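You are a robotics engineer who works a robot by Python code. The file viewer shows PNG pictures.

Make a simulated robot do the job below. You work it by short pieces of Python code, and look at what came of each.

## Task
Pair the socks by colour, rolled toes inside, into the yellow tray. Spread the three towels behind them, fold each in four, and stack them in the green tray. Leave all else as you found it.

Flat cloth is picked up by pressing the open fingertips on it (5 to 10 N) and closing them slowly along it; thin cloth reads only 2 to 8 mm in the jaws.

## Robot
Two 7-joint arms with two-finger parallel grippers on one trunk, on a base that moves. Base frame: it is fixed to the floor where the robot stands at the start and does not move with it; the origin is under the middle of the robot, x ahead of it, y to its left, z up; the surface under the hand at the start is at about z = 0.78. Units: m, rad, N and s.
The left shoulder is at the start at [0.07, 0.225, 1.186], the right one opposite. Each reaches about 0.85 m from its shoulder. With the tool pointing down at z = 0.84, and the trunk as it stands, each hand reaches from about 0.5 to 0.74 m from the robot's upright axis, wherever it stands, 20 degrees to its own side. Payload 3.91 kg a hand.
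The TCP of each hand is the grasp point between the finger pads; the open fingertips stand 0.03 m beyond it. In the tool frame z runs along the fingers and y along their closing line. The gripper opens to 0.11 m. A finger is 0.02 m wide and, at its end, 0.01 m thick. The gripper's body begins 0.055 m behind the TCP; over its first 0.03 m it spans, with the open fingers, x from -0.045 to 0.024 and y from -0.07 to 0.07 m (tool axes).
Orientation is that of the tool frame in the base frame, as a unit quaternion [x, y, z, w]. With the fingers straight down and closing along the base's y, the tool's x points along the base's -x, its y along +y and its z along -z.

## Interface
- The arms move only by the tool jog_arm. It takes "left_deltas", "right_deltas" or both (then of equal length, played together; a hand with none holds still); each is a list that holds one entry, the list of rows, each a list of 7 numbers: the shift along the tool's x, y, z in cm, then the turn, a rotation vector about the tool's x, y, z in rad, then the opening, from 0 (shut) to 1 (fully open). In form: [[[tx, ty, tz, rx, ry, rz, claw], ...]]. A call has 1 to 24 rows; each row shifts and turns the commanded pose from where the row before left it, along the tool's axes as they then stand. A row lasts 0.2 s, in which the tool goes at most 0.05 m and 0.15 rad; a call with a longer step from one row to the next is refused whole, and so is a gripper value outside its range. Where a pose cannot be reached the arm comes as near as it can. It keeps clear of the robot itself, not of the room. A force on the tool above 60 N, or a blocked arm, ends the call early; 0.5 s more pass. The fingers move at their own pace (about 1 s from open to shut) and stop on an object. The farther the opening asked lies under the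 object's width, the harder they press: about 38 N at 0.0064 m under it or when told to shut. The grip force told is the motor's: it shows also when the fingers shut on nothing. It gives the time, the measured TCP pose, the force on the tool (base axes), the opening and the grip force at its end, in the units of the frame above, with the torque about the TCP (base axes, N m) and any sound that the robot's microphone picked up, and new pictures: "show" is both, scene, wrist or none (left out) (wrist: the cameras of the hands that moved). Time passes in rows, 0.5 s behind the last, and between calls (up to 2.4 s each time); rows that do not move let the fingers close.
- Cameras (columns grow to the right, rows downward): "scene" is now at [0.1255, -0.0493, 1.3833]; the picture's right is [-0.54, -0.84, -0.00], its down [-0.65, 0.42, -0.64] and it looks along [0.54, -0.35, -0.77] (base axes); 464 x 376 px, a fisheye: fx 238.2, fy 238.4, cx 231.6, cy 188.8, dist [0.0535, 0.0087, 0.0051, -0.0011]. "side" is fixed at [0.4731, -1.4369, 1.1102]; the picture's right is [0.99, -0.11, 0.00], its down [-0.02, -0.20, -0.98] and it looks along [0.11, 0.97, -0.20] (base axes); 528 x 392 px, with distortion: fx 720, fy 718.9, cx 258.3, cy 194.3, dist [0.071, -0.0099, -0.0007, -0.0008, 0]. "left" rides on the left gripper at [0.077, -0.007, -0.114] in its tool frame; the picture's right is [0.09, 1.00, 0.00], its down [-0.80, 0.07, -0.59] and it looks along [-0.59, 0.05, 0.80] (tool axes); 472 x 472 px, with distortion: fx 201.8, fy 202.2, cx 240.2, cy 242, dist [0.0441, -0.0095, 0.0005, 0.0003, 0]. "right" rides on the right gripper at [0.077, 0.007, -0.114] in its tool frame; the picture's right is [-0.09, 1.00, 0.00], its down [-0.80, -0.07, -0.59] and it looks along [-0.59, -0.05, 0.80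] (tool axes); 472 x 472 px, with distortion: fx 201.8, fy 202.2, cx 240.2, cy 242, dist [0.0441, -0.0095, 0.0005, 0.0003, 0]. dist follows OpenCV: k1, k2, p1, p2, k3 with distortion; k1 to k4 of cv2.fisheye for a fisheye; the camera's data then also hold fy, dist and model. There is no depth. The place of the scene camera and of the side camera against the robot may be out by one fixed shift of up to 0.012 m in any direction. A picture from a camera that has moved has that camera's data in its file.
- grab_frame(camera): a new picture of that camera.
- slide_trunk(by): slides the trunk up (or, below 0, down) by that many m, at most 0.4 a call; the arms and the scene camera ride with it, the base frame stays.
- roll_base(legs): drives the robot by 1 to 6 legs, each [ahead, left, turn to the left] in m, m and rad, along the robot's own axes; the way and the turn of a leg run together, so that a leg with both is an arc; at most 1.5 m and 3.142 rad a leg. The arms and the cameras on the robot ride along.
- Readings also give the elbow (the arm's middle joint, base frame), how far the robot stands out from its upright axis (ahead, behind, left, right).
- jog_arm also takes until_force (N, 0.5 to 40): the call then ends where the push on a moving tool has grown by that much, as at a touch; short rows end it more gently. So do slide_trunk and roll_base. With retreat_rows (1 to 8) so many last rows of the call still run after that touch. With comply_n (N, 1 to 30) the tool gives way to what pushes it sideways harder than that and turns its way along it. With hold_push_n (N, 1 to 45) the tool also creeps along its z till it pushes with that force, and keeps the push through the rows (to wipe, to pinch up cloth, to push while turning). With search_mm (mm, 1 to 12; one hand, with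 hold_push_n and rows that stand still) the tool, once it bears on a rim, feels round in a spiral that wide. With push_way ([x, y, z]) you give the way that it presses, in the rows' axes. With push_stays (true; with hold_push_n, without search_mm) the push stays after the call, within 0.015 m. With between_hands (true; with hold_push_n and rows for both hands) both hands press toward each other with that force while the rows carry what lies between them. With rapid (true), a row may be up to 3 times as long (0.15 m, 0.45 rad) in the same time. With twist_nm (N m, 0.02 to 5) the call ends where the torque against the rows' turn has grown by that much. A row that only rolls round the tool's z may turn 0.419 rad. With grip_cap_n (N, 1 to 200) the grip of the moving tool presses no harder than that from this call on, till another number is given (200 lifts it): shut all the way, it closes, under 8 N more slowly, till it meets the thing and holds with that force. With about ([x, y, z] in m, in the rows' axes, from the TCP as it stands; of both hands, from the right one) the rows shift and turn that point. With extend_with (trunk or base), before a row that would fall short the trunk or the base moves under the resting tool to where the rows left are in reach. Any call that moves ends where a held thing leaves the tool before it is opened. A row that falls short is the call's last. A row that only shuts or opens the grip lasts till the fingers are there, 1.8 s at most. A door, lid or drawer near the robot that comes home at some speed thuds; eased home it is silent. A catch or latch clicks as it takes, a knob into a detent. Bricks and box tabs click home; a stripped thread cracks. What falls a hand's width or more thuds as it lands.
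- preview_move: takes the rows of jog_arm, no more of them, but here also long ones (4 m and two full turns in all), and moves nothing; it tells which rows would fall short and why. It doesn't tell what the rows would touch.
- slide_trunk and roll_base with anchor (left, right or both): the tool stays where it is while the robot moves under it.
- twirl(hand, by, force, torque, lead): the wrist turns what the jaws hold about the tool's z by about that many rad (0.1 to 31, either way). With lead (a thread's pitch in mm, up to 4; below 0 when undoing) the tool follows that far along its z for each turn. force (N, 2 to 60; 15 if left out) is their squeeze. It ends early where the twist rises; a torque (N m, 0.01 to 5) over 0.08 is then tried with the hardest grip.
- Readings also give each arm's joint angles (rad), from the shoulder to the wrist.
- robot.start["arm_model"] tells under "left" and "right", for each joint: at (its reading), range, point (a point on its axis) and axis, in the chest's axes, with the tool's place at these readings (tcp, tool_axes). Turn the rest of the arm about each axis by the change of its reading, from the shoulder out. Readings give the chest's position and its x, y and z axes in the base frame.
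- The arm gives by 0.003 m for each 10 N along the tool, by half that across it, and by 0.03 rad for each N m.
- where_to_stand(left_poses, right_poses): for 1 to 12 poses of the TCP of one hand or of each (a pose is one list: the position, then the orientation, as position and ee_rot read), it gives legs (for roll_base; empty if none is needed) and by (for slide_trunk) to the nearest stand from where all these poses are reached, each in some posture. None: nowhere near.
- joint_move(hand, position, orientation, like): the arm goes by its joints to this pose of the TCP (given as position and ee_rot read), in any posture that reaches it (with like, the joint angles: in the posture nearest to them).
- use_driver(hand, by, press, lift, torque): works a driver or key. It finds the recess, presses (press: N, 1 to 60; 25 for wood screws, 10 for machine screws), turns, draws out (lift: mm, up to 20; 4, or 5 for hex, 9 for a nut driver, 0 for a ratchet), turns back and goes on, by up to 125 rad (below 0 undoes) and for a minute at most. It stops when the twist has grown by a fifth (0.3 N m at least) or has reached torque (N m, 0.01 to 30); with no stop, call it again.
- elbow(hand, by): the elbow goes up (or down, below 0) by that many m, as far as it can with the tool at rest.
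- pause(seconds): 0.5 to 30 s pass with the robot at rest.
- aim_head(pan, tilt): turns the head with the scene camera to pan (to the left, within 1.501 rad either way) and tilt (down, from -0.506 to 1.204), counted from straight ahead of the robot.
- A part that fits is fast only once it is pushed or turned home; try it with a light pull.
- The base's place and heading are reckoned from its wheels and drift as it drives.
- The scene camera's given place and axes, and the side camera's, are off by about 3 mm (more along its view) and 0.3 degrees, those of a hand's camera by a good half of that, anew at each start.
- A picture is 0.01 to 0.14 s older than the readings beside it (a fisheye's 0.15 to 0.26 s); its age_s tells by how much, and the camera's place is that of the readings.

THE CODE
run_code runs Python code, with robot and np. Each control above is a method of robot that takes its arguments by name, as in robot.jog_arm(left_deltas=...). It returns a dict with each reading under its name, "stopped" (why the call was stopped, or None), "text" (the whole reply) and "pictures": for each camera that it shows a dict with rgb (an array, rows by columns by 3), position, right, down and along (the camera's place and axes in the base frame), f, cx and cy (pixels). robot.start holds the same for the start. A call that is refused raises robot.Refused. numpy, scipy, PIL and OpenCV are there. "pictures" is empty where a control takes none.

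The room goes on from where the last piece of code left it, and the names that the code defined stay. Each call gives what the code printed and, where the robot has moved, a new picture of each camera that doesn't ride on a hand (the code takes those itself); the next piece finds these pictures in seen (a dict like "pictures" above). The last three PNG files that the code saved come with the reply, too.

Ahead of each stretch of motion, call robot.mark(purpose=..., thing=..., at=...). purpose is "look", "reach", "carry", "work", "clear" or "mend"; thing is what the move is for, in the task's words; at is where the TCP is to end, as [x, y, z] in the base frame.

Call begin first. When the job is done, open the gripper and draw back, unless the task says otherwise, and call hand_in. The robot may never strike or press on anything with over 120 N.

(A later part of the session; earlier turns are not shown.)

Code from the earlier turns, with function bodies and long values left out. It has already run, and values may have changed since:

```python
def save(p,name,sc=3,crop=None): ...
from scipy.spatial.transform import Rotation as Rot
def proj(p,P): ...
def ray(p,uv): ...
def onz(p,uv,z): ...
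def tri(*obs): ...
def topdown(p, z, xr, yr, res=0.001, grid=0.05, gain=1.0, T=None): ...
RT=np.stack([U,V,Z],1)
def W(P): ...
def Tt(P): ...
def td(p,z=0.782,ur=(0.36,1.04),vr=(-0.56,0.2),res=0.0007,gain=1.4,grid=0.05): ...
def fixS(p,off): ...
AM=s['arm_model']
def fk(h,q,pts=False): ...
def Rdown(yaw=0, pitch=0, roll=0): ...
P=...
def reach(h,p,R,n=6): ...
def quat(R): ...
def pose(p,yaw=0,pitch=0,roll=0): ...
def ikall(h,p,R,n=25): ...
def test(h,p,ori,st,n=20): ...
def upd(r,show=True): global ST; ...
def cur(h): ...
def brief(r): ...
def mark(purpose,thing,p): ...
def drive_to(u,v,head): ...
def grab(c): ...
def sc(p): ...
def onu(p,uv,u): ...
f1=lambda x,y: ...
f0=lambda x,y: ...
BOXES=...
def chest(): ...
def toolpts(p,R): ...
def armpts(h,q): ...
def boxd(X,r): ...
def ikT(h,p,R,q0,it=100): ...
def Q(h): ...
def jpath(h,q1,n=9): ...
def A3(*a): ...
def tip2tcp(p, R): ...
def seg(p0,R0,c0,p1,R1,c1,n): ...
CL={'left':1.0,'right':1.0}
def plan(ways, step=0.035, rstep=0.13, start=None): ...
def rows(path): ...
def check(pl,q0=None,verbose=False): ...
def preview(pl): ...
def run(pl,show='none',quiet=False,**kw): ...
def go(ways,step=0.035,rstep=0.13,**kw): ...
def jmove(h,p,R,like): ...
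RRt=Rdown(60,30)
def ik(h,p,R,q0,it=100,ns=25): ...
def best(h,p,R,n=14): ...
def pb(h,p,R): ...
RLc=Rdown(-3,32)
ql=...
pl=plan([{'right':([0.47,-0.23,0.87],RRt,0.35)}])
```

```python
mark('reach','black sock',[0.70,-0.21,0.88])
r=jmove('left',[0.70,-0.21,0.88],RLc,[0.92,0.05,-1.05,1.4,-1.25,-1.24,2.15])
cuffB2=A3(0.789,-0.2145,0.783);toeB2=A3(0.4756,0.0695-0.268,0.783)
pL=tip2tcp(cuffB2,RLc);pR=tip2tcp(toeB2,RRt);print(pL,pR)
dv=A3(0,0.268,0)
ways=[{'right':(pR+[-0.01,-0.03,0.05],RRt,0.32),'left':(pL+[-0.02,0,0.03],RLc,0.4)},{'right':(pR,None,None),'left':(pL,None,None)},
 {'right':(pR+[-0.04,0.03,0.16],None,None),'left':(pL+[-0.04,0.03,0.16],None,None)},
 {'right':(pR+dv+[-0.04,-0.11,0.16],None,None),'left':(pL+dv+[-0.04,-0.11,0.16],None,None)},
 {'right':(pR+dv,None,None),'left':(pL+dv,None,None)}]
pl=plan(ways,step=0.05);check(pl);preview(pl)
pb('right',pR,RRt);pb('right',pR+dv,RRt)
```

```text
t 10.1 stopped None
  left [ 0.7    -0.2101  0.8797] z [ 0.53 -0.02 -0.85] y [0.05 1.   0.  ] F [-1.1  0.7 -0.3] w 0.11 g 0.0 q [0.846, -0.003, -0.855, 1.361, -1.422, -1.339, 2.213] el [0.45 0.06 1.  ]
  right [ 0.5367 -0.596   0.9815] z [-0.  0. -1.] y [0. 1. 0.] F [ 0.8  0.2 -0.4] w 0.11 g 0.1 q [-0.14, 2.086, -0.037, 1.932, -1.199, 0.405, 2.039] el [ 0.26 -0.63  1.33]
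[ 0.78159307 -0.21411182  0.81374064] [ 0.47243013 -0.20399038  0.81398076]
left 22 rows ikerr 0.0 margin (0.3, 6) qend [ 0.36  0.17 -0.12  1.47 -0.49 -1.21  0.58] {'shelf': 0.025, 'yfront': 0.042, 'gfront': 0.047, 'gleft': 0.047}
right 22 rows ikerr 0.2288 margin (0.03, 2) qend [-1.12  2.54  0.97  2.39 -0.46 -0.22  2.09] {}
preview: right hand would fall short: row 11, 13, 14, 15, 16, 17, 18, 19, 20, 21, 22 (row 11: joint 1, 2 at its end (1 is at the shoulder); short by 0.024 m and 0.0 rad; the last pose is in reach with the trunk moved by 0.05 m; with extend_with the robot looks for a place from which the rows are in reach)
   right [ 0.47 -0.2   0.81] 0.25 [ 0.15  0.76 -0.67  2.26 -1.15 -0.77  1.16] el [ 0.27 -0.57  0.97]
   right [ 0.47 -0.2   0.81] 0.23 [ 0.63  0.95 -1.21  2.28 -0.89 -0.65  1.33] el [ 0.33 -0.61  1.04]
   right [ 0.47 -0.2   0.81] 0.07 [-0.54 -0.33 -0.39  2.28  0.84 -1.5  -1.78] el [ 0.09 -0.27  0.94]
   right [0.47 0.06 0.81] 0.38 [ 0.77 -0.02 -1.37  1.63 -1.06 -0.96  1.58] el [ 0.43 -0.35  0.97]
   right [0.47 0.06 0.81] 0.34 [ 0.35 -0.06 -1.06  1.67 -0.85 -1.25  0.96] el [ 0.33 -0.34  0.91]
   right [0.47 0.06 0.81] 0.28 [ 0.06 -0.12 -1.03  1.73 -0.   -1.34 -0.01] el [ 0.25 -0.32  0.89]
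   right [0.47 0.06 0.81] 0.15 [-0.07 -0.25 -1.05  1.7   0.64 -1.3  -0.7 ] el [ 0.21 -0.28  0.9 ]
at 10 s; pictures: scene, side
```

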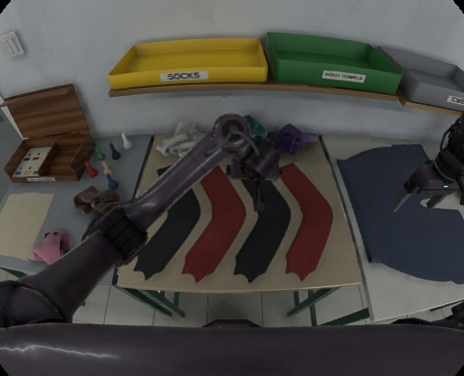

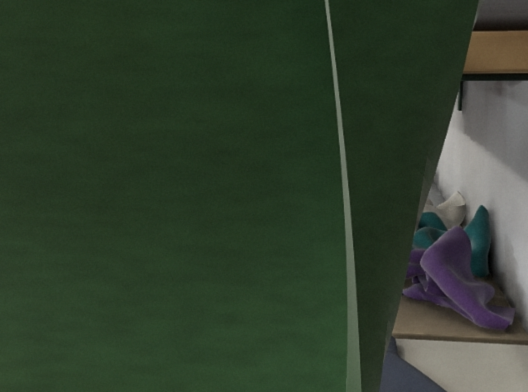

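```python
S2=sc(grab('scene'))
c,Rc=chest()
pre=pR+[0.0,-0.04,0.06]
qr,e=ik('right',Rc.T@(pre-c),Rc.T@RRt,[0.9,0.95,-1.35,2.28,-1.0,-0.6,1.6],ns=0);print(qr.round(2),e);jpath('right',qr)
def carry(pL,pR,dv):
    W_=[]
    for dl,dr in [((-0.02,0.0,0.05),(-0.005,0.0,0.05)),((-0.05,0.03,0.11),(-0.03,0.04,0.11)),((-0.06,0.08,0.15),(-0.04,0.09,0.15)),((-0.06,0.16,0.15),(-0.04,0.16,0.15))]:
        W_.append({'left':(pL+dl,None,None),'right':(pR+dr,None,None)})
    return W_
ways=[{'right':(pR,None,None),'left':(pL,None,None)}]+carry(pL,pR,dv)+[{'right':(pR+dv,None,None),'left':(pL+dv,None,None)}]
pl=plan(ways,step=0.04,start={'right':(pre,RRt,0.3),'left':(*cur('left'),0.3)})
check(pl,q0={'right':qr,'left':Q('left')})
check({'right':pl['right']},q0={'right':qr},verbose=True)
```

```text
[ 0.92  1.16 -1.29  2.45 -0.98 -0.45  1.53] 0.00014867730690339872
[ 0.536 -0.593  0.986] [ 0.01 -0.   -1.  ] shelf 0.167
[ 0.519 -0.588  0.952] [ 0.04  0.03 -1.  ] shelf 0.185
[ 0.509 -0.565  0.918] [ 0.07  0.08 -0.99] table 0.185
[ 0.505 -0.527  0.888] [ 0.11  0.14 -0.98] table 0.151
[ 0.505 -0.476  0.867] [ 0.14  0.2  -0.97] table 0.126
[ 0.504 -0.417  0.856] [ 0.18  0.26 -0.95] table 0.111
[ 0.5   -0.356  0.855] [ 0.21  0.32 -0.92] table 0.108
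[ 0.49  -0.297  0.862] [ 0.23  0.38 -0.89] table 0.115
[ 0.472 -0.244  0.874] [ 0.25  0.43 -0.87] table 0.126
left 16 rows ikerr 0.0 margin (0.29, 6) qend [ 0.37  0.19 -0.14  1.47 -0.53 -1.21  0.62] {'shelf': 0.047}
right 16 rows ikerr 0.0024 margin (0.03, 4) qend [ 0.98 -0.03 -1.55  1.64 -1.03 -0.81  1.79] {}
[ 0.472 -0.231  0.854] [ 0.8   1.08 -1.25  2.39 -0.96 -0.53  1.47] 0.0
[ 0.472 -0.217  0.834] [ 0.76  1.03 -1.29  2.34 -0.91 -0.59  1.42] 0.0
[ 0.472 -0.204  0.814] [ 0.72  0.97 -1.32  2.28 -0.85 -0.64  1.35] 0.0
[ 0.47  -0.204  0.839] [ 0.82  0.97 -1.33  2.34 -0.94 -0.61  1.49] 0.0
[ 0.467 -0.204  0.864] [ 0.93  0.97 -1.35  2.4  -1.02 -0.57  1.62] 0.0
[ 0.455 -0.184  0.894] [ 1.1   0.87 -1.4   2.46 -1.15 -0.56  1.87] 0.0
[ 0.442 -0.164  0.924] [ 1.04  0.69 -1.21  2.48 -1.44 -0.55  2.1 ] 0.0024
[ 0.437 -0.139  0.944] [ 1.31  0.58 -1.38  2.48 -1.39 -0.47  2.31] 0.0003
[ 0.432 -0.114  0.964] [ 1.68  0.45 -1.61  2.47 -1.19 -0.35  2.5 ] 0.0
[ 0.432 -0.079  0.964] [ 1.82  0.29 -1.7   2.38 -1.08 -0.33  2.59] 0.0
[ 0.432 -0.044  0.964] [ 1.85  0.16 -1.71  2.28 -1.06 -0.31  2.63] 0.0
[ 0.44  -0.022  0.934] [ 1.74  0.09 -1.75  2.17 -1.05 -0.4   2.55] 0.0
[ 0.448 -0.001  0.904] [ 1.6   0.04 -1.77  2.06 -1.05 -0.48  2.44] 0.0
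[0.456 0.021 0.874] [ 1.44  0.01 -1.75  1.93 -1.05 -0.56  2.29] 0.0
[0.464 0.042 0.844] [ 1.24 -0.01 -1.69  1.79 -1.05 -0.67  2.09] 0.0
[0.472 0.064 0.814] [ 0.98 -0.03 -1.55  1.64 -1.03 -0.81  1.79] 0.0
right 16 rows ikerr 0.0024 margin (0.03, 4) qend [ 0.98 -0.03 -1.55  1.64 -1.03 -0.81  1.79] {}
at 10 s; pictures: none, as the robot has not moved
```

```python
RRt=Rdown(60,22);pR=tip2tcp(toeB2,RRt);pre=pR+[0.0,-0.02,0.05]
qr,e=ik('right',Rc.T@(pre-c),Rc.T@RRt,[1.0,0.95,-1.45,2.28,-0.95,-0.6,1.6],ns=0);print(qr.round(2),e)
def carry(pL,pR,dv):
    W_=[]
    for dl,dr in [((-0.02,0.005,0.05),(-0.005,0.005,0.05)),((-0.05,0.045,0.11),(-0.03,0.055,0.11)),((-0.06,0.10,0.15),(-0.04,0.11,0.15)),((-0.06,0.16,0.15),(-0.04,0.16,0.15))]:
        W_.append({'left':(pL+dl,None,None),'right':(pR+dr,None,None)})
    return W_
ways=[{'right':(pR,None,None),'left':(pL,None,None)}]+carry(pL,pR,dv)+[{'right':(pR+dv,None,None),'left':(pL+dv,None,None)}]
pl=plan(ways,step=0.04,start={'right':(pre,RRt,0.3),'left':(*cur('left'),0.3)})
check(pl,q0={'right':qr,'left':Q('left')})
mark('reach','black sock',pre)
r=jmove('right',pre,RRt,qr)
pl=plan(ways,step=0.04);preview(pl)
R2=grab('right');L2=grab('left')
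save(R2,'a.png',2);save(L2,'b.png',2)
```

```text
[ 1.09  0.89 -1.41  2.35 -1.23 -0.48  1.8 ] 0.0002900443901143247
left 17 rows ikerr 0.0 margin (0.29, 6) qend [ 0.37  0.19 -0.14  1.47 -0.53 -1.21  0.62] {'shelf': 0.047}
right 17 rows ikerr 0.0 margin (0.1, 4) qend [ 1.22 -0.17 -1.69  1.52 -1.14 -0.55  2.06] {}
t 13.7 stopped None
  left [ 0.7004 -0.2101  0.8805] z [ 0.53 -0.03 -0.85] y [0.05 1.   0.  ] F [-1.3  2.2 -0.2] w 0.11 g 0.1 q [0.846, -0.01, -0.848, 1.358, -1.431, -1.346, 2.213] el [0.45 0.06 1.  ]
  right [ 0.4746 -0.2209  0.8643] z [ 0.19  0.32 -0.93] y [-0.86  0.5   0.  ] F [ 0.9 -0.2  0.6] w 0.11 g 0.0 q [1.068, 0.887, -1.375, 2.36, -1.255, -0.489, 1.815] el [ 0.4  -0.59  1.09]
preview: every row is in reach
at 14 s; pictures: scene, side, a.png, b.png
```

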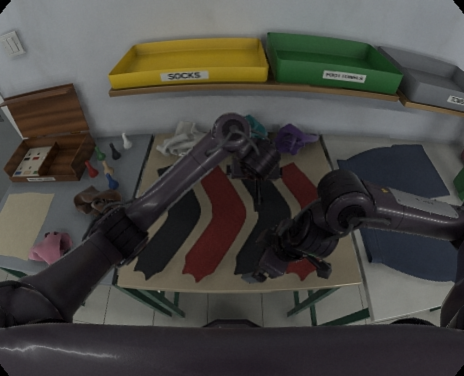

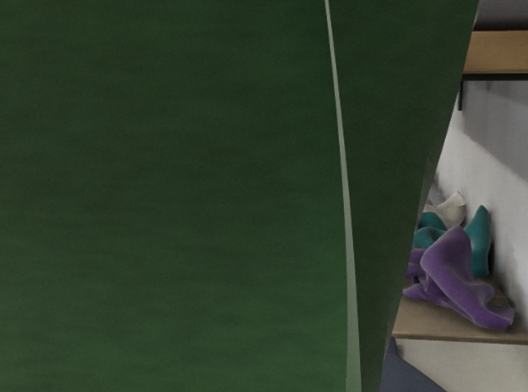

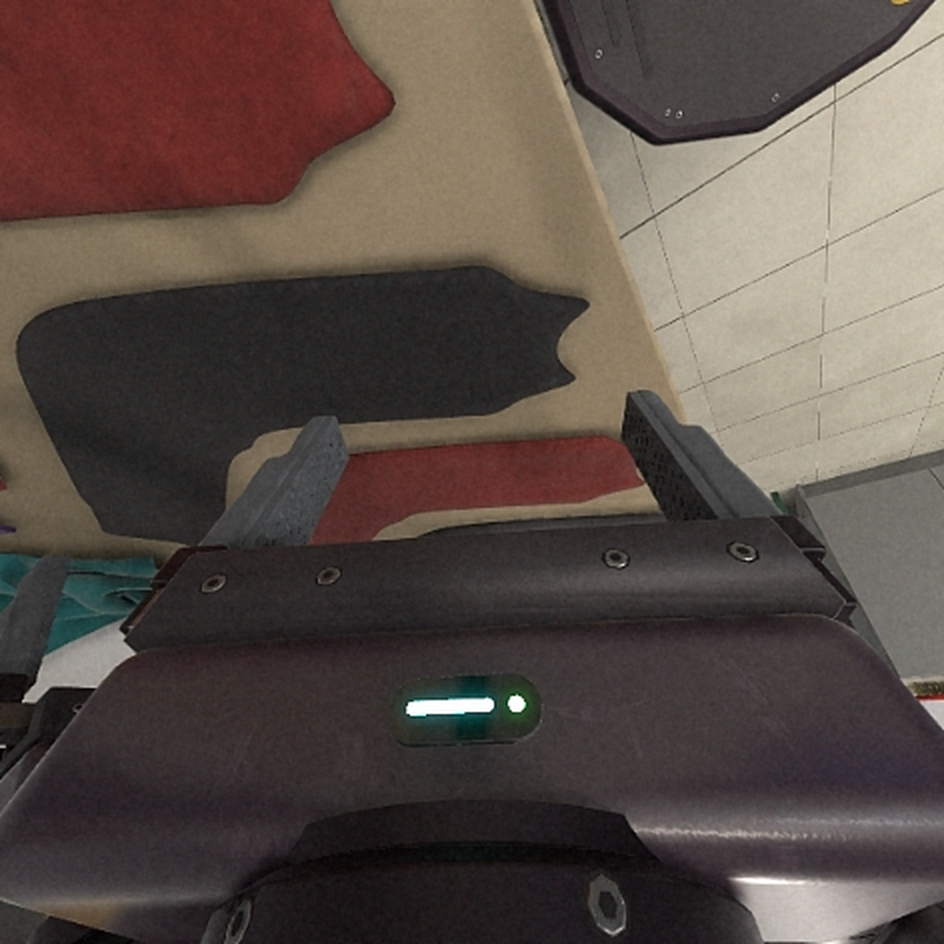

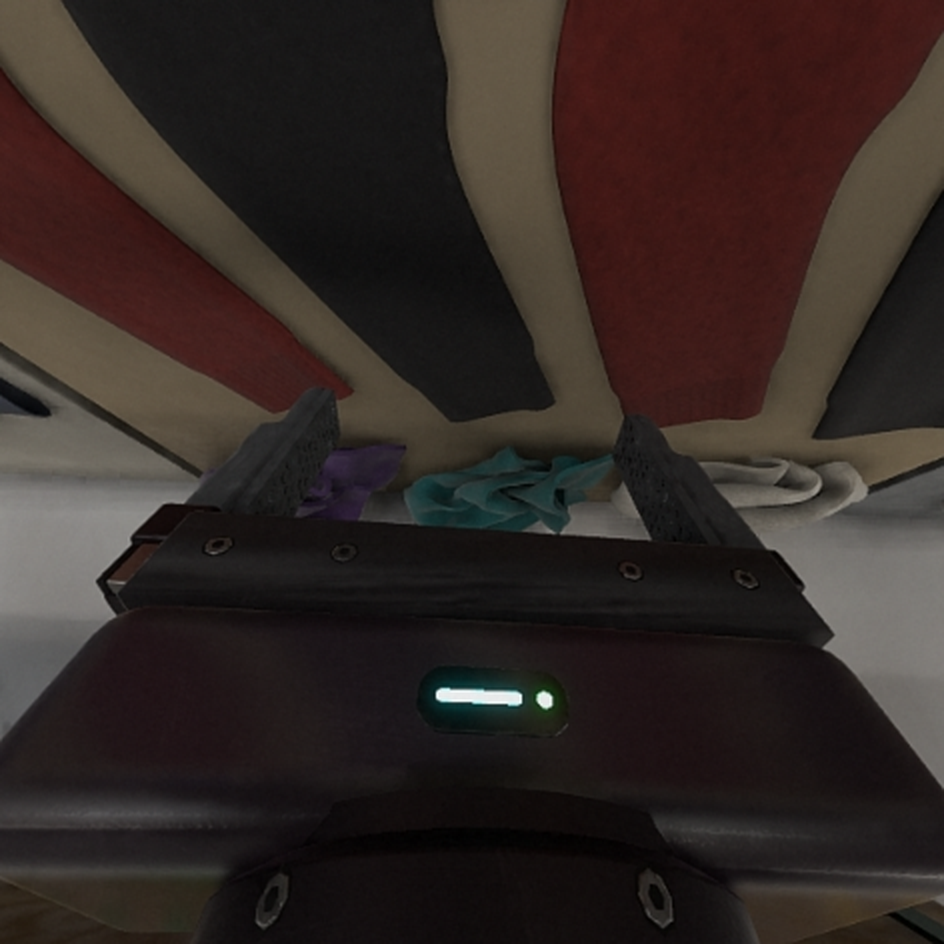

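```python
mark('reach','black sock',pR)
up=A3(0,0,0.003)
r=go([{'right':(pR+[0,-0.005,0.02],RRt,0.38),'left':(pL+[-0.02,0,0.025],RLc,0.40),'n':4},{'right':(pR+up,None,None),'left':(pL+up,None,None),'n':3}])
def pinch(spec,force=7,pre=4,n=8,post=3,**kw):
    # spec: hand -> shift of the TCP (table frame) while closing
    w1={'n':pre};w2={'n':n};w3={'n':post};pw=[]
    for h,d in spec.items():
        p,R=cur(h);w1[h]=(p,R,None);w2[h]=(p+np.array(d),R,0.0);w3[h]=(None,None,None);pw.append(R.T@A3(0,0,-1))
    pw=np.mean(pw,0);pw/=np.linalg.norm(pw)
    return go([w1,w2,w3],hold_push_n=force,push_way=[float(x) for x in pw],**kw)
fd=A3(0.866,-0.5,0)
mark('work','black sock',pR+fd*0.016)
r=pinch({'left':(0,0,0),'right':fd*0.016})
R2=grab('right');L2=grab('left')
save(R2,'a.png',2);save(L2,'b.png',2)
```

```text
t 15.5 stopped None
  left [ 0.7812 -0.2143  0.8173] z [ 0.53 -0.03 -0.85] y [ 0.05  1.   -0.01] F [-1.9  1.2 -0.1] w 0.0443 g 0.0 q [1.011, 0.007, -1.14, 1.002, -0.843, -0.995, 1.829] el [0.47 0.06 1.03]
  right [ 0.4743 -0.1994  0.8174] z [ 0.19  0.32 -0.93] y [-0.87  0.5  -0.  ] F [1.2 1.2 1.7] w 0.0415 g 0.1 q [0.969, 0.808, -1.449, 2.243, -1.133, -0.618, 1.686] el [ 0.4  -0.58  1.06]
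   ["left joints allow a turn about the tool's z of: [6.109, -2.618]", "right joints allow a turn about the tool's z of: [1.396, -5.061]"]
t 18.8 stopped None
  left [ 0.7815 -0.215   0.8124] z [ 0.54 -0.03 -0.84] y [ 0.05  1.   -0.  ] F [-2.7  1.9  7.4] w 0.004 g 5.2 q [1.009, 0.003, -1.157, 0.988, -0.812, -0.983, 1.813] el [0.47 0.06 1.03]
  right [ 0.4881 -0.2079  0.8134] z [ 0.18  0.33 -0.93] y [-0.87  0.49  0.  ] F [-1.6  1.7  5.1] w 0.004 g 5.3 q [0.965, 0.838, -1.435, 2.204, -1.1, -0.572, 1.613] el [ 0.39 -0.58  1.07]
   ["left joints allow a turn about the tool's z of: [6.109, -2.618]", "right joints allow a turn about the tool's z of: [1.396, -4.887]"]
at 19 s; pictures: scene, side, a.png, b.png
```

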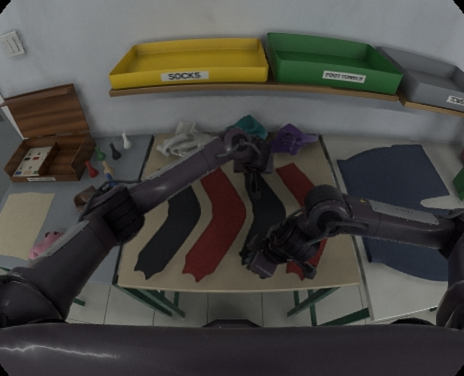

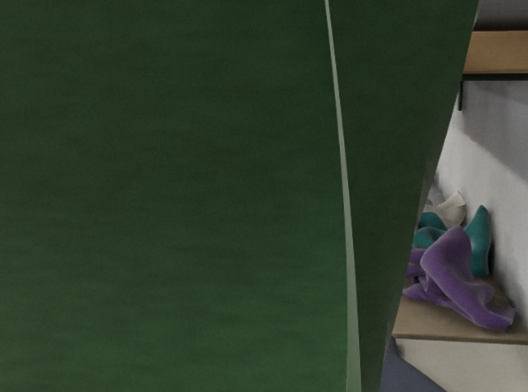

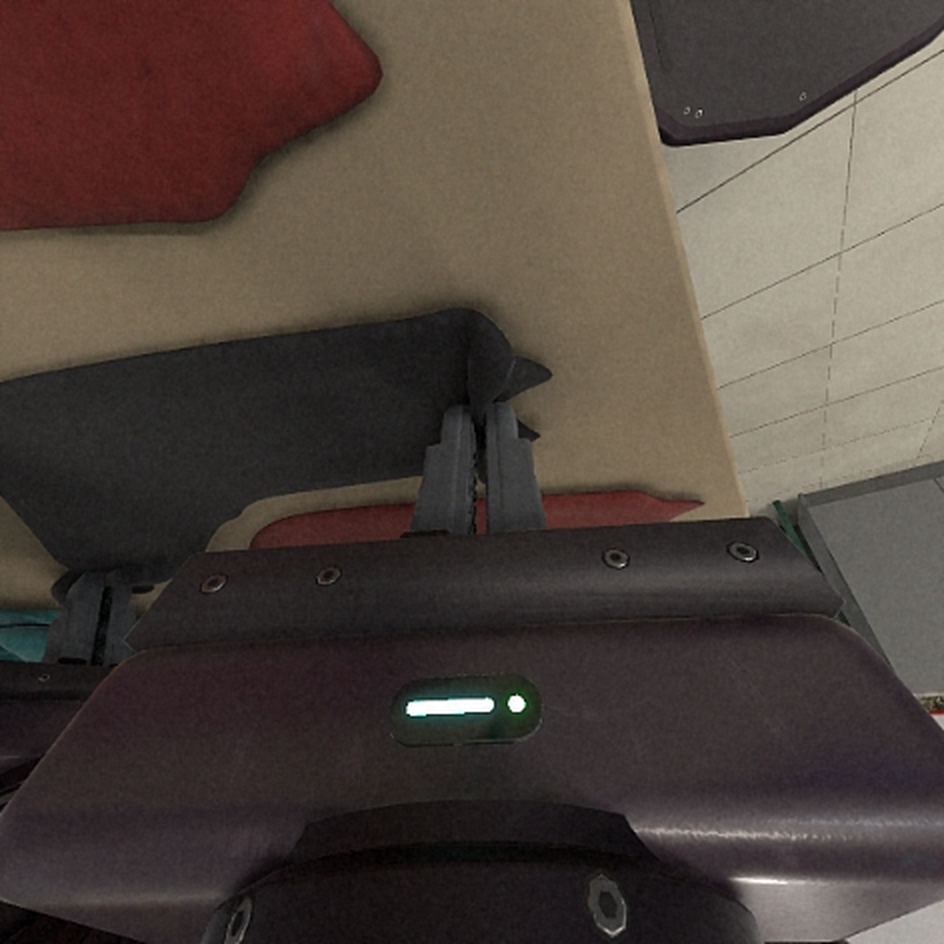

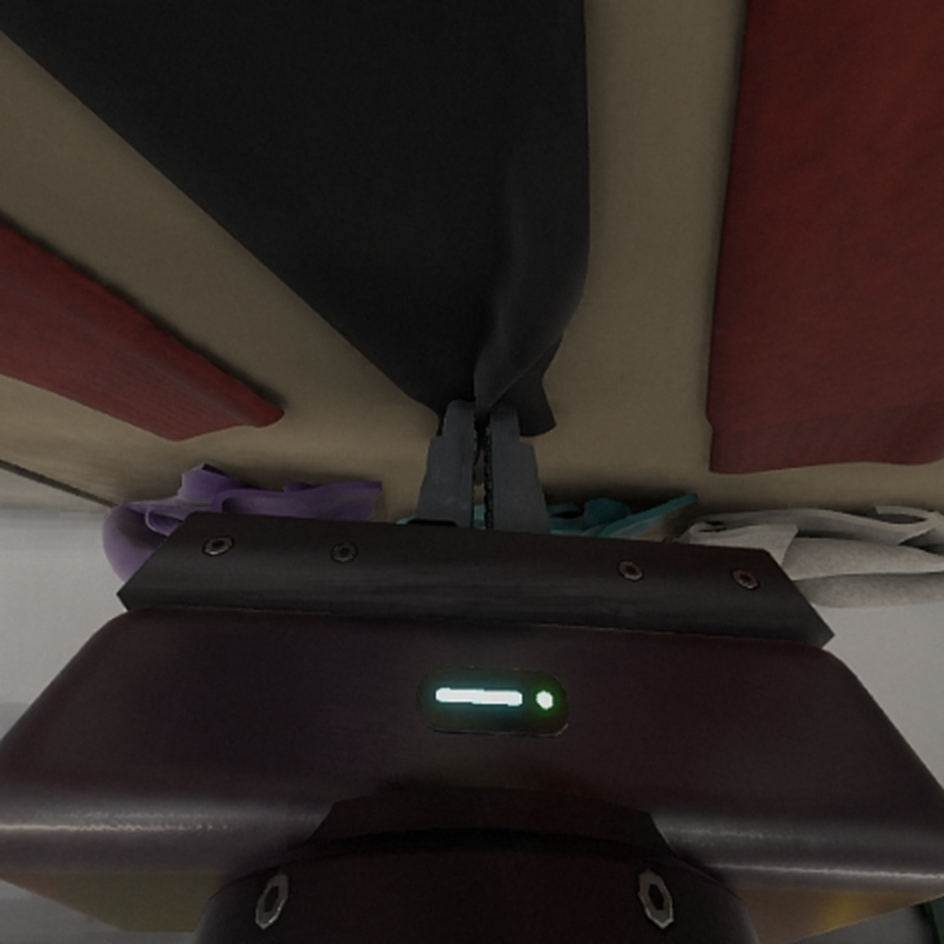

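```python
gL=cur('left')[0];gR=cur('right')[0]
ways=carry(gL,gR,dv)
mark('carry','black sock',gR+dv)
pl=plan(ways,step=0.03)
if 'every row' in preview(pl): r=run(pl)
def views(*cams,scale=2,gain=1.3):
    global P
    P={}
    for i,c in enumerate(cams):
        p=grab(c);P[c]=sc(p) if c=='scene' else p
        im=np.clip(255*(p['rgb']/255.)**0.75*1.05,0,255).astype(np.uint8)
        save(im,'abc'[i]+'.png',2.5 if c=='scene' else scale)
views('scene','right','left')
```

```text
preview: every row is in reach
t 22.9 stopped None
  left [ 0.7237 -0.0542  0.9586] z [ 0.53 -0.03 -0.85] y [ 0.05  1.   -0.  ] F [-1.4  3.2  1.3] w 0.004 g 5.1 q [0.393, -0.03, -0.26, 1.859, -0.365, -1.702, 0.574] el [0.35 0.06 0.92]
  right [ 0.4485 -0.0462  0.9611] z [ 0.18  0.33 -0.93] y [-0.87  0.49  0.  ] F [-1.3  0.6  0.8] w 0.004 g 4.4 q [1.731, 0.133, -1.597, 2.155, -1.262, -0.188, 2.534] el [ 0.51 -0.39  1.23]
   ["left joints allow a turn about the tool's z of: [0.175, -3.491]", "right joints allow a turn about the tool's z of: [0.524, -5.934]"]
at 24 s; pictures: scene, side, a.png, b.png, c.png
```

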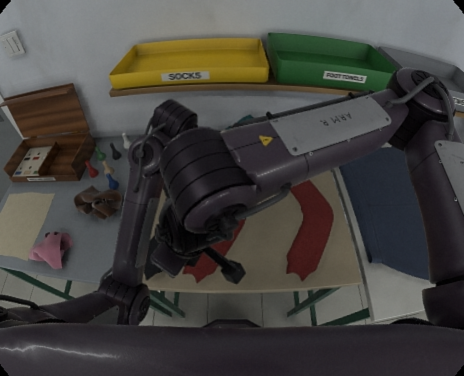

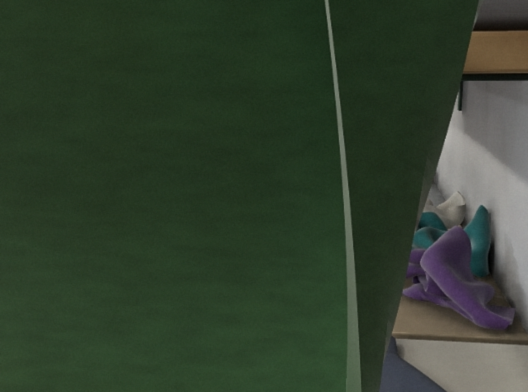

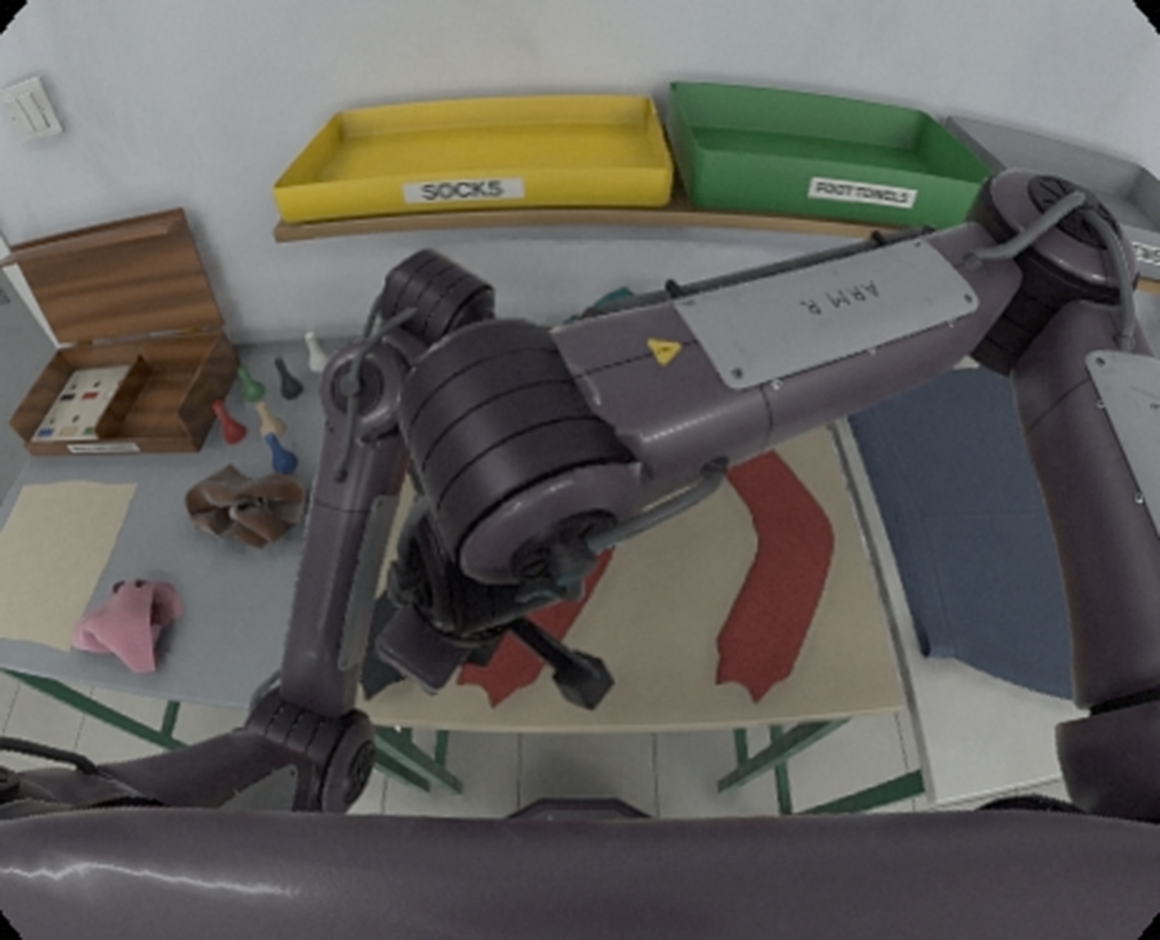

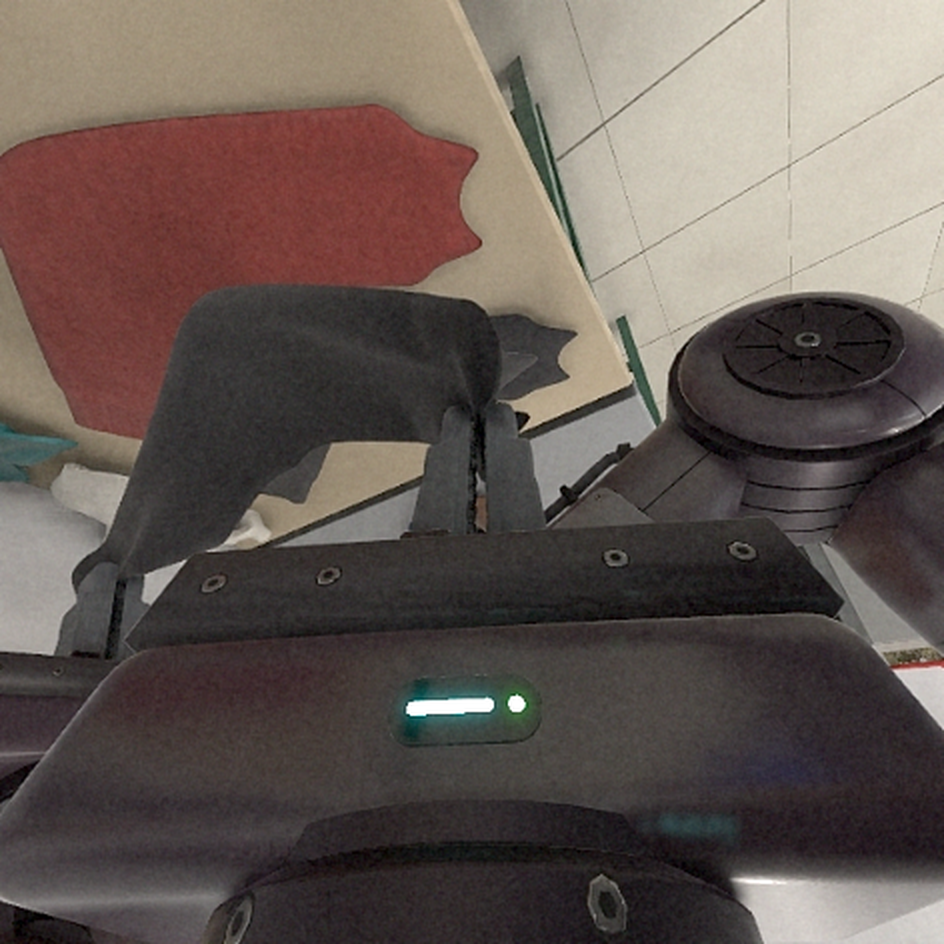

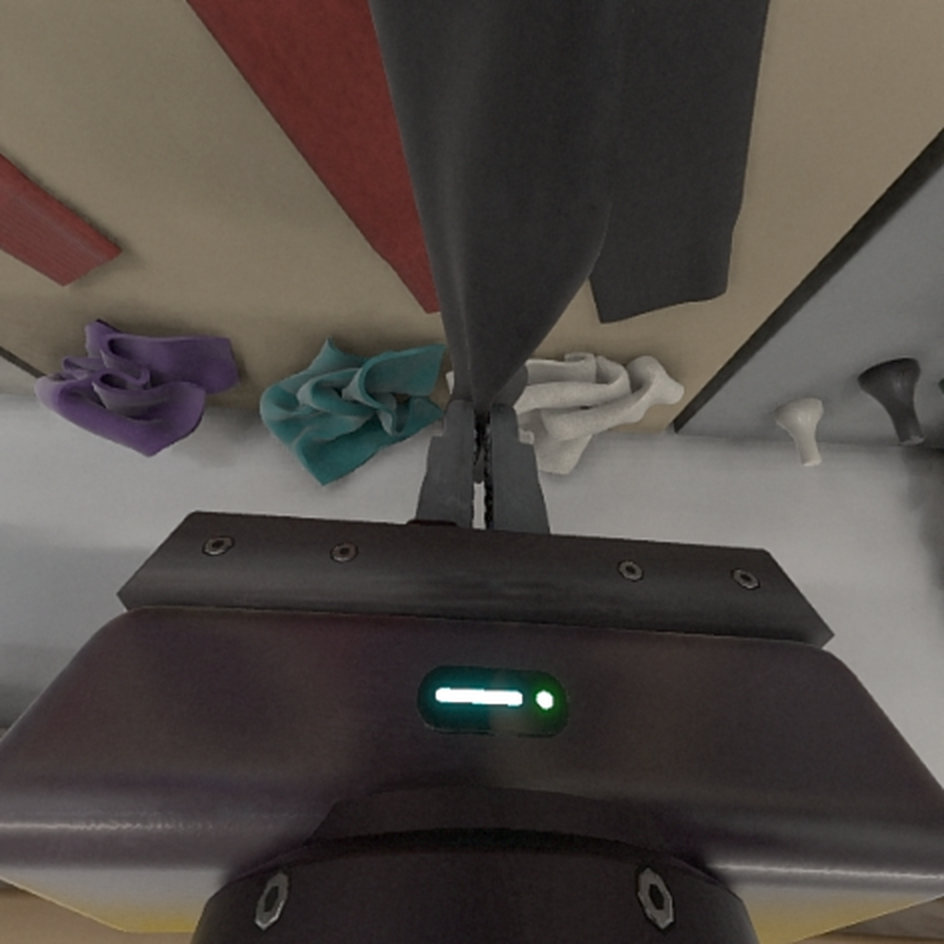

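```python
for u in (0.57,0.59,0.61): print(onu(P['right'],[[200/2,300/2]],u).round(3))
def fin(h): p,R=cur(h);return p+0.03*R[:,2]
print(fin('left'),fin('right'))
eL=gL+dv+[0,0,0.004];eR=gR+dv+[0,0,0.004]
ways=[{'left':(eL+[-0.03,-0.065,0.11],None,None),'right':(eR+[-0.02,-0.065,0.11],None,None)},
      {'left':(eL+[-0.008,-0.03,0.07],None,None),'right':(eR+[-0.002,-0.03,0.07],None,None)},
      {'left':(eL+[0,-0.008,0.03],None,None),'right':(eR+[0,-0.008,0.03],None,None)},
      {'left':(eL,None,None),'right':(eR,None,None),'n':3}]
pl=plan(ways,step=0.02);check(pl);preview(pl)
```

```text
[[ 0.57  -0.113  0.846]]
[[ 0.59  -0.109  0.825]]
[[ 0.61  -0.106  0.804]]
[ 0.73967339 -0.0549643   0.93322349] [ 0.45390958 -0.03642421  0.93325978]
left 12 rows ikerr 0.0 margin (0.36, 6) qend [ 0.42  0.28 -0.23  1.45 -0.69 -1.15  0.89] {'shelf': 0.04}
right 12 rows ikerr 0.0 margin (0.27, 2) qend [ 1.26 -0.14 -1.71  1.53 -1.11 -0.5   2.05] {}
preview: every row is in reach
at 25 s; pictures: scene, side
```

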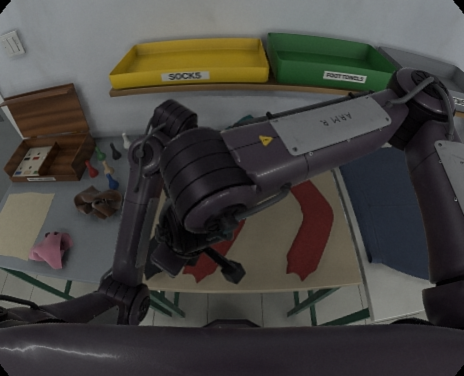

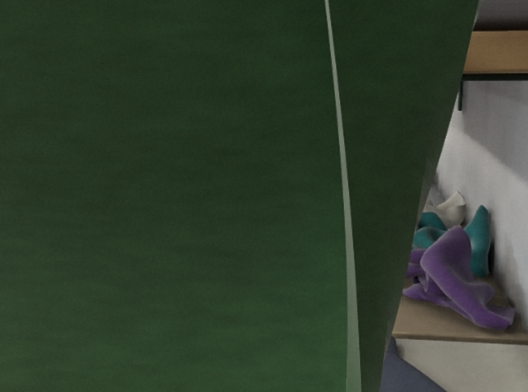

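```python
ways=[{'left':(eL+[-0.025,-0.062,0.11],None,None),'right':(eR+[-0.012,-0.062,0.11],None,None)},
      {'left':(eL+[-0.005,-0.028,0.07],None,None),'right':(eR+[-0.0,-0.028,0.07],None,None)},
      {'left':(eL+[0,-0.008,0.03],None,None),'right':(eR+[0,-0.008,0.03],None,None)},
      {'left':(eL,None,None),'right':(eR,None,None),'n':3}]
pl=plan(ways,step=0.02);check(pl)
if 'every row' in preview(pl): r=run(pl)
views('scene','right','left')
```

```text
left 13 rows ikerr 0.0 margin (0.35, 6) qend [ 0.42  0.28 -0.23  1.45 -0.69 -1.15  0.89] {'shelf': 0.037}
right 13 rows ikerr 0.0 margin (0.27, 2) qend [ 1.26 -0.14 -1.71  1.53 -1.11 -0.5   2.05] {}
preview: every row is in reach
t 29.4 stopped None
  left [0.7813 0.0527 0.8162] z [ 0.53 -0.03 -0.85] y [ 0.05  1.   -0.  ] F [-3.1  1.7  1.7] w 0.004 g 5.3 q [0.412, 0.288, -0.22, 1.475, -0.714, -1.154, 0.902] el [0.35 0.16 0.93]
  right [0.4892 0.0592 0.8175] z [ 0.18  0.33 -0.93] y [-0.87  0.49  0.  ] F [1.4 0.5 1.8] w 0.004 g 4.8 q [1.484, -0.202, -1.899, 1.571, -0.956, -0.333, 2.227] el [ 0.5  -0.29  1.16]
   ["left joints allow a turn about the tool's z of: [5.585, -0.524]", "right joints allow a turn about the tool's z of: [1.396, -1.222]"]
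at 30 s; pictures: scene, side, a.png, b.png, c.png
```

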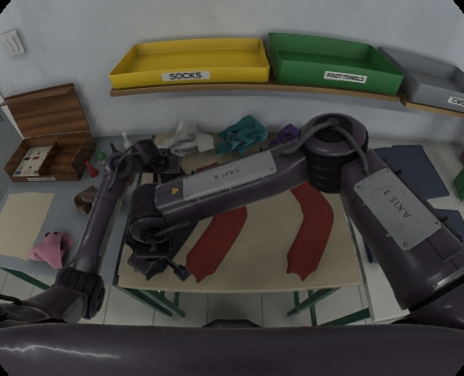

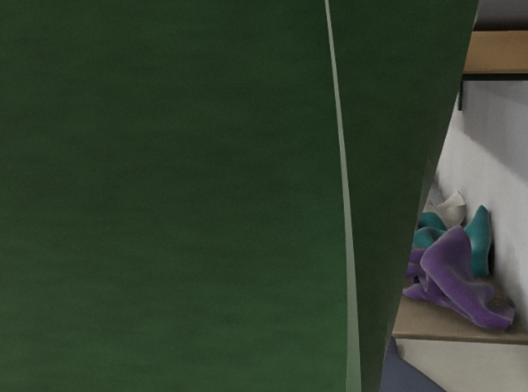

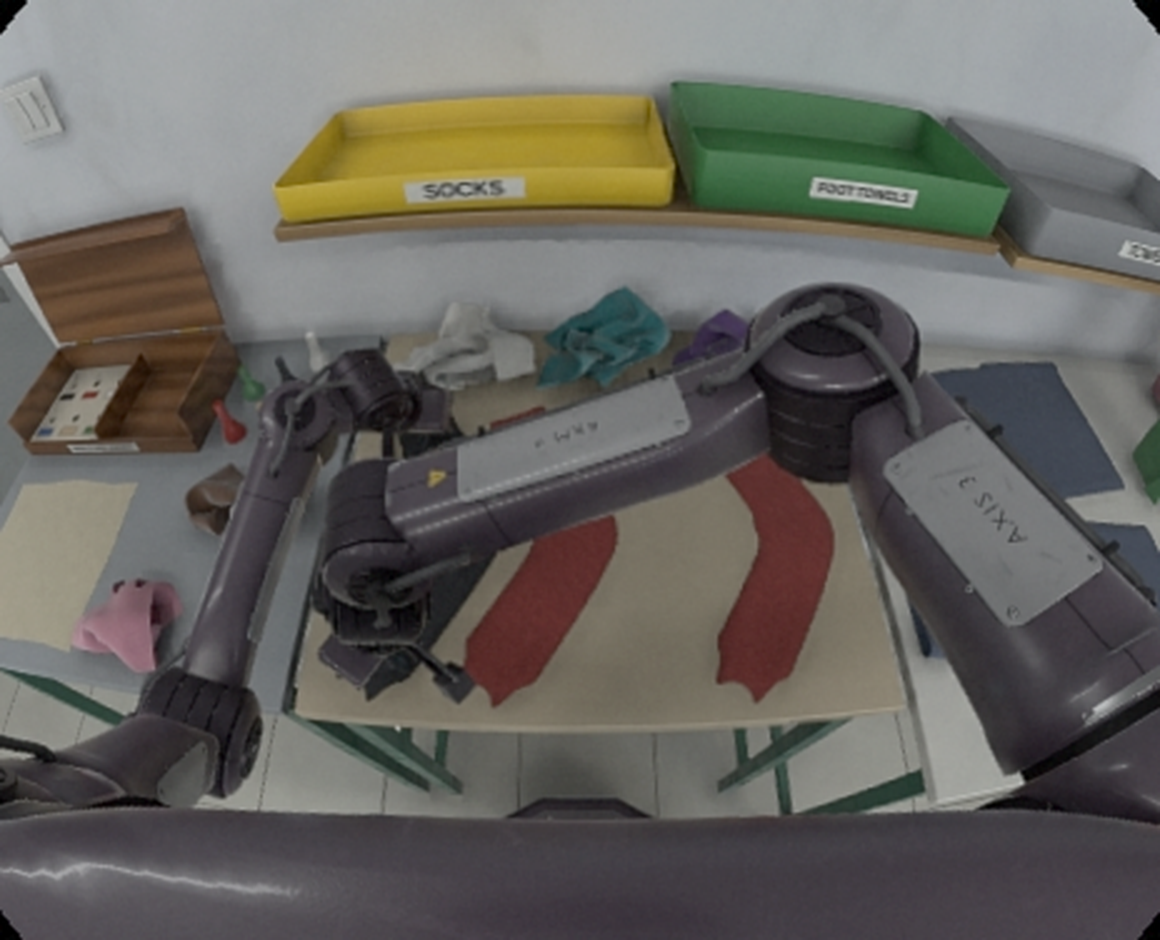

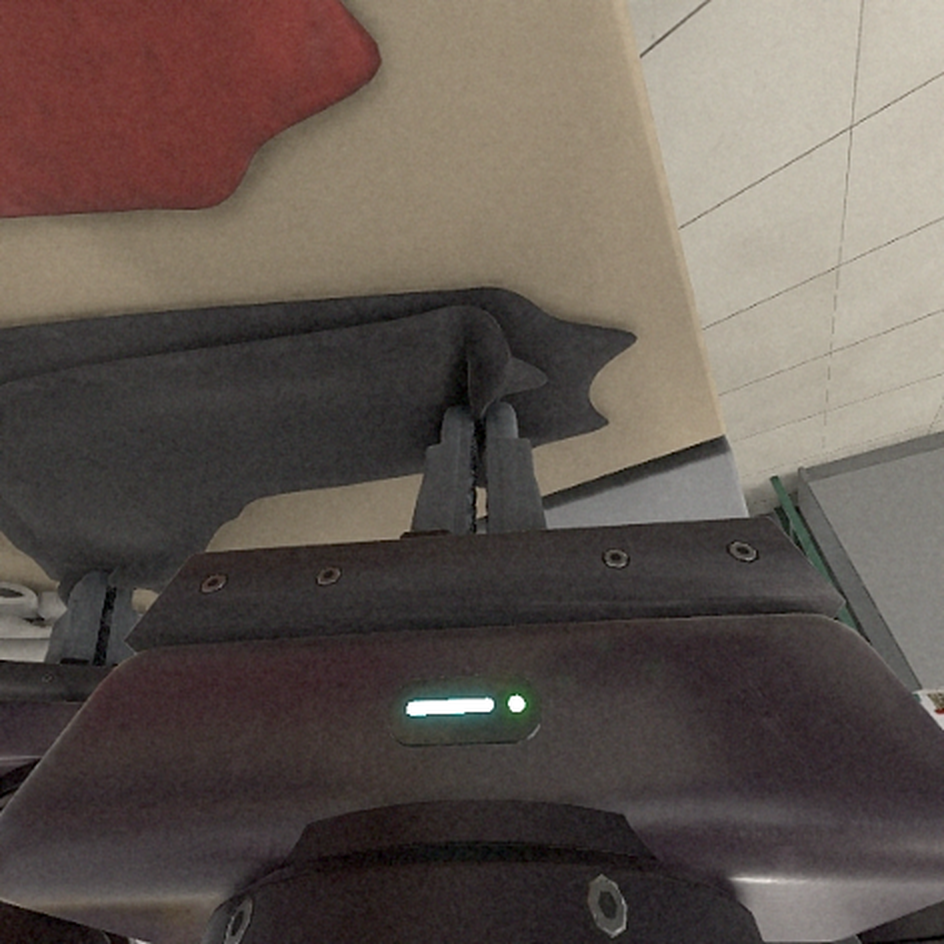

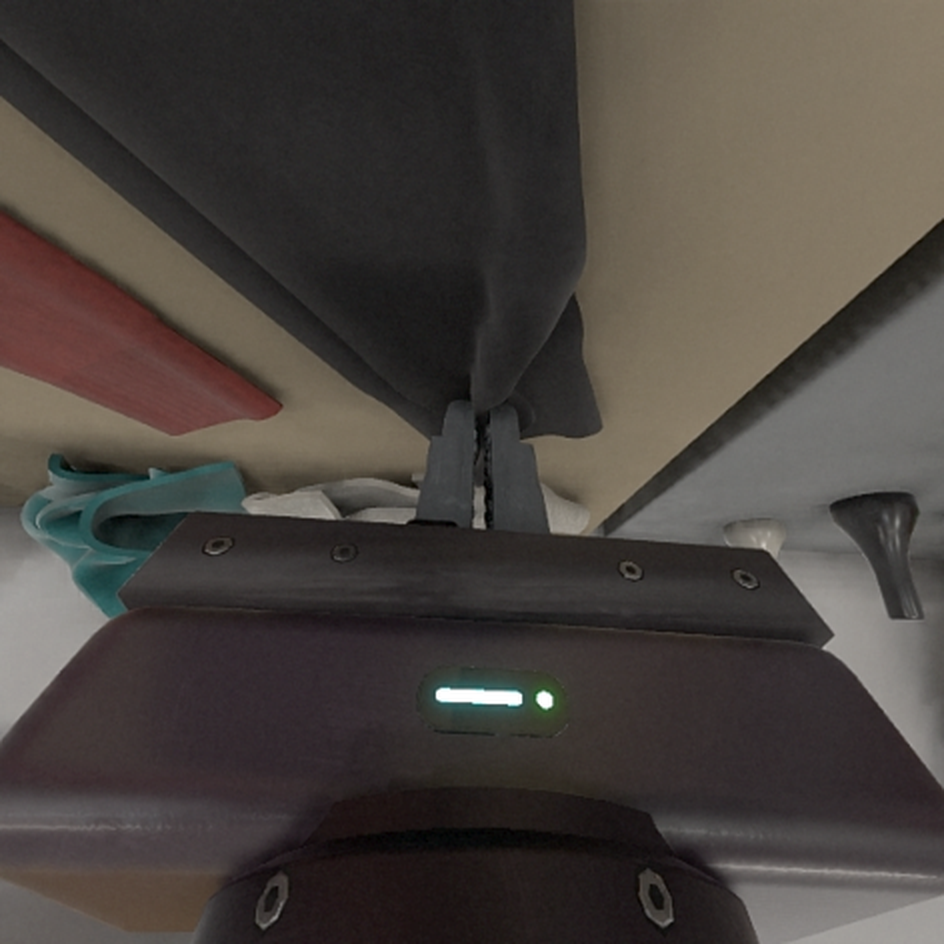

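```python
pl_,_=cur('left');pr_,_=cur('right')
mark('clear','black sock',pr_-fd*0.018+[0,0,0.04])
r=go([{'left':(pl_+[0,0,-0.002],None,0.42),'right':(pr_-fd*0.018+[0,0,-0.002],None,0.40),'n':6},{'n':1},
      {'left':(pl_+[-0.02,0.0,0.035],None,None),'right':(pr_-fd*0.022+[0,-0.005,0.035],None,None),'n':3},
      {'left':(pl_+[-0.07,0.02,0.08],None,None),'n':2}])
views('scene','right','left')
```

```text
t 34.3 stopped None
  left [0.7112 0.0734 0.8963] z [ 0.53 -0.03 -0.85] y [ 0.05  1.   -0.01] F [-0.4  1.4 -0.3] w 0.0465 g 0.1 q [0.984, 0.92, -1.023, 1.831, -1.216, -0.672, 2.119] el [0.39 0.31 1.09]
  right [0.4696 0.0652 0.8526] z [ 0.19  0.32 -0.93] y [-0.87  0.49 -0.  ] F [0.6 0.6 0. ] w 0.0437 g 0.0 q [1.534, -0.227, -1.82, 1.639, -1.059, -0.328, 2.325] el [ 0.5  -0.29  1.17]
   ["left joints allow a turn about the tool's z of: [5.411, -1.047]", "right joints allow a turn about the tool's z of: [1.047, -1.396]"]
at 34 s; pictures: scene, side, a.png, b.png, c.png
```

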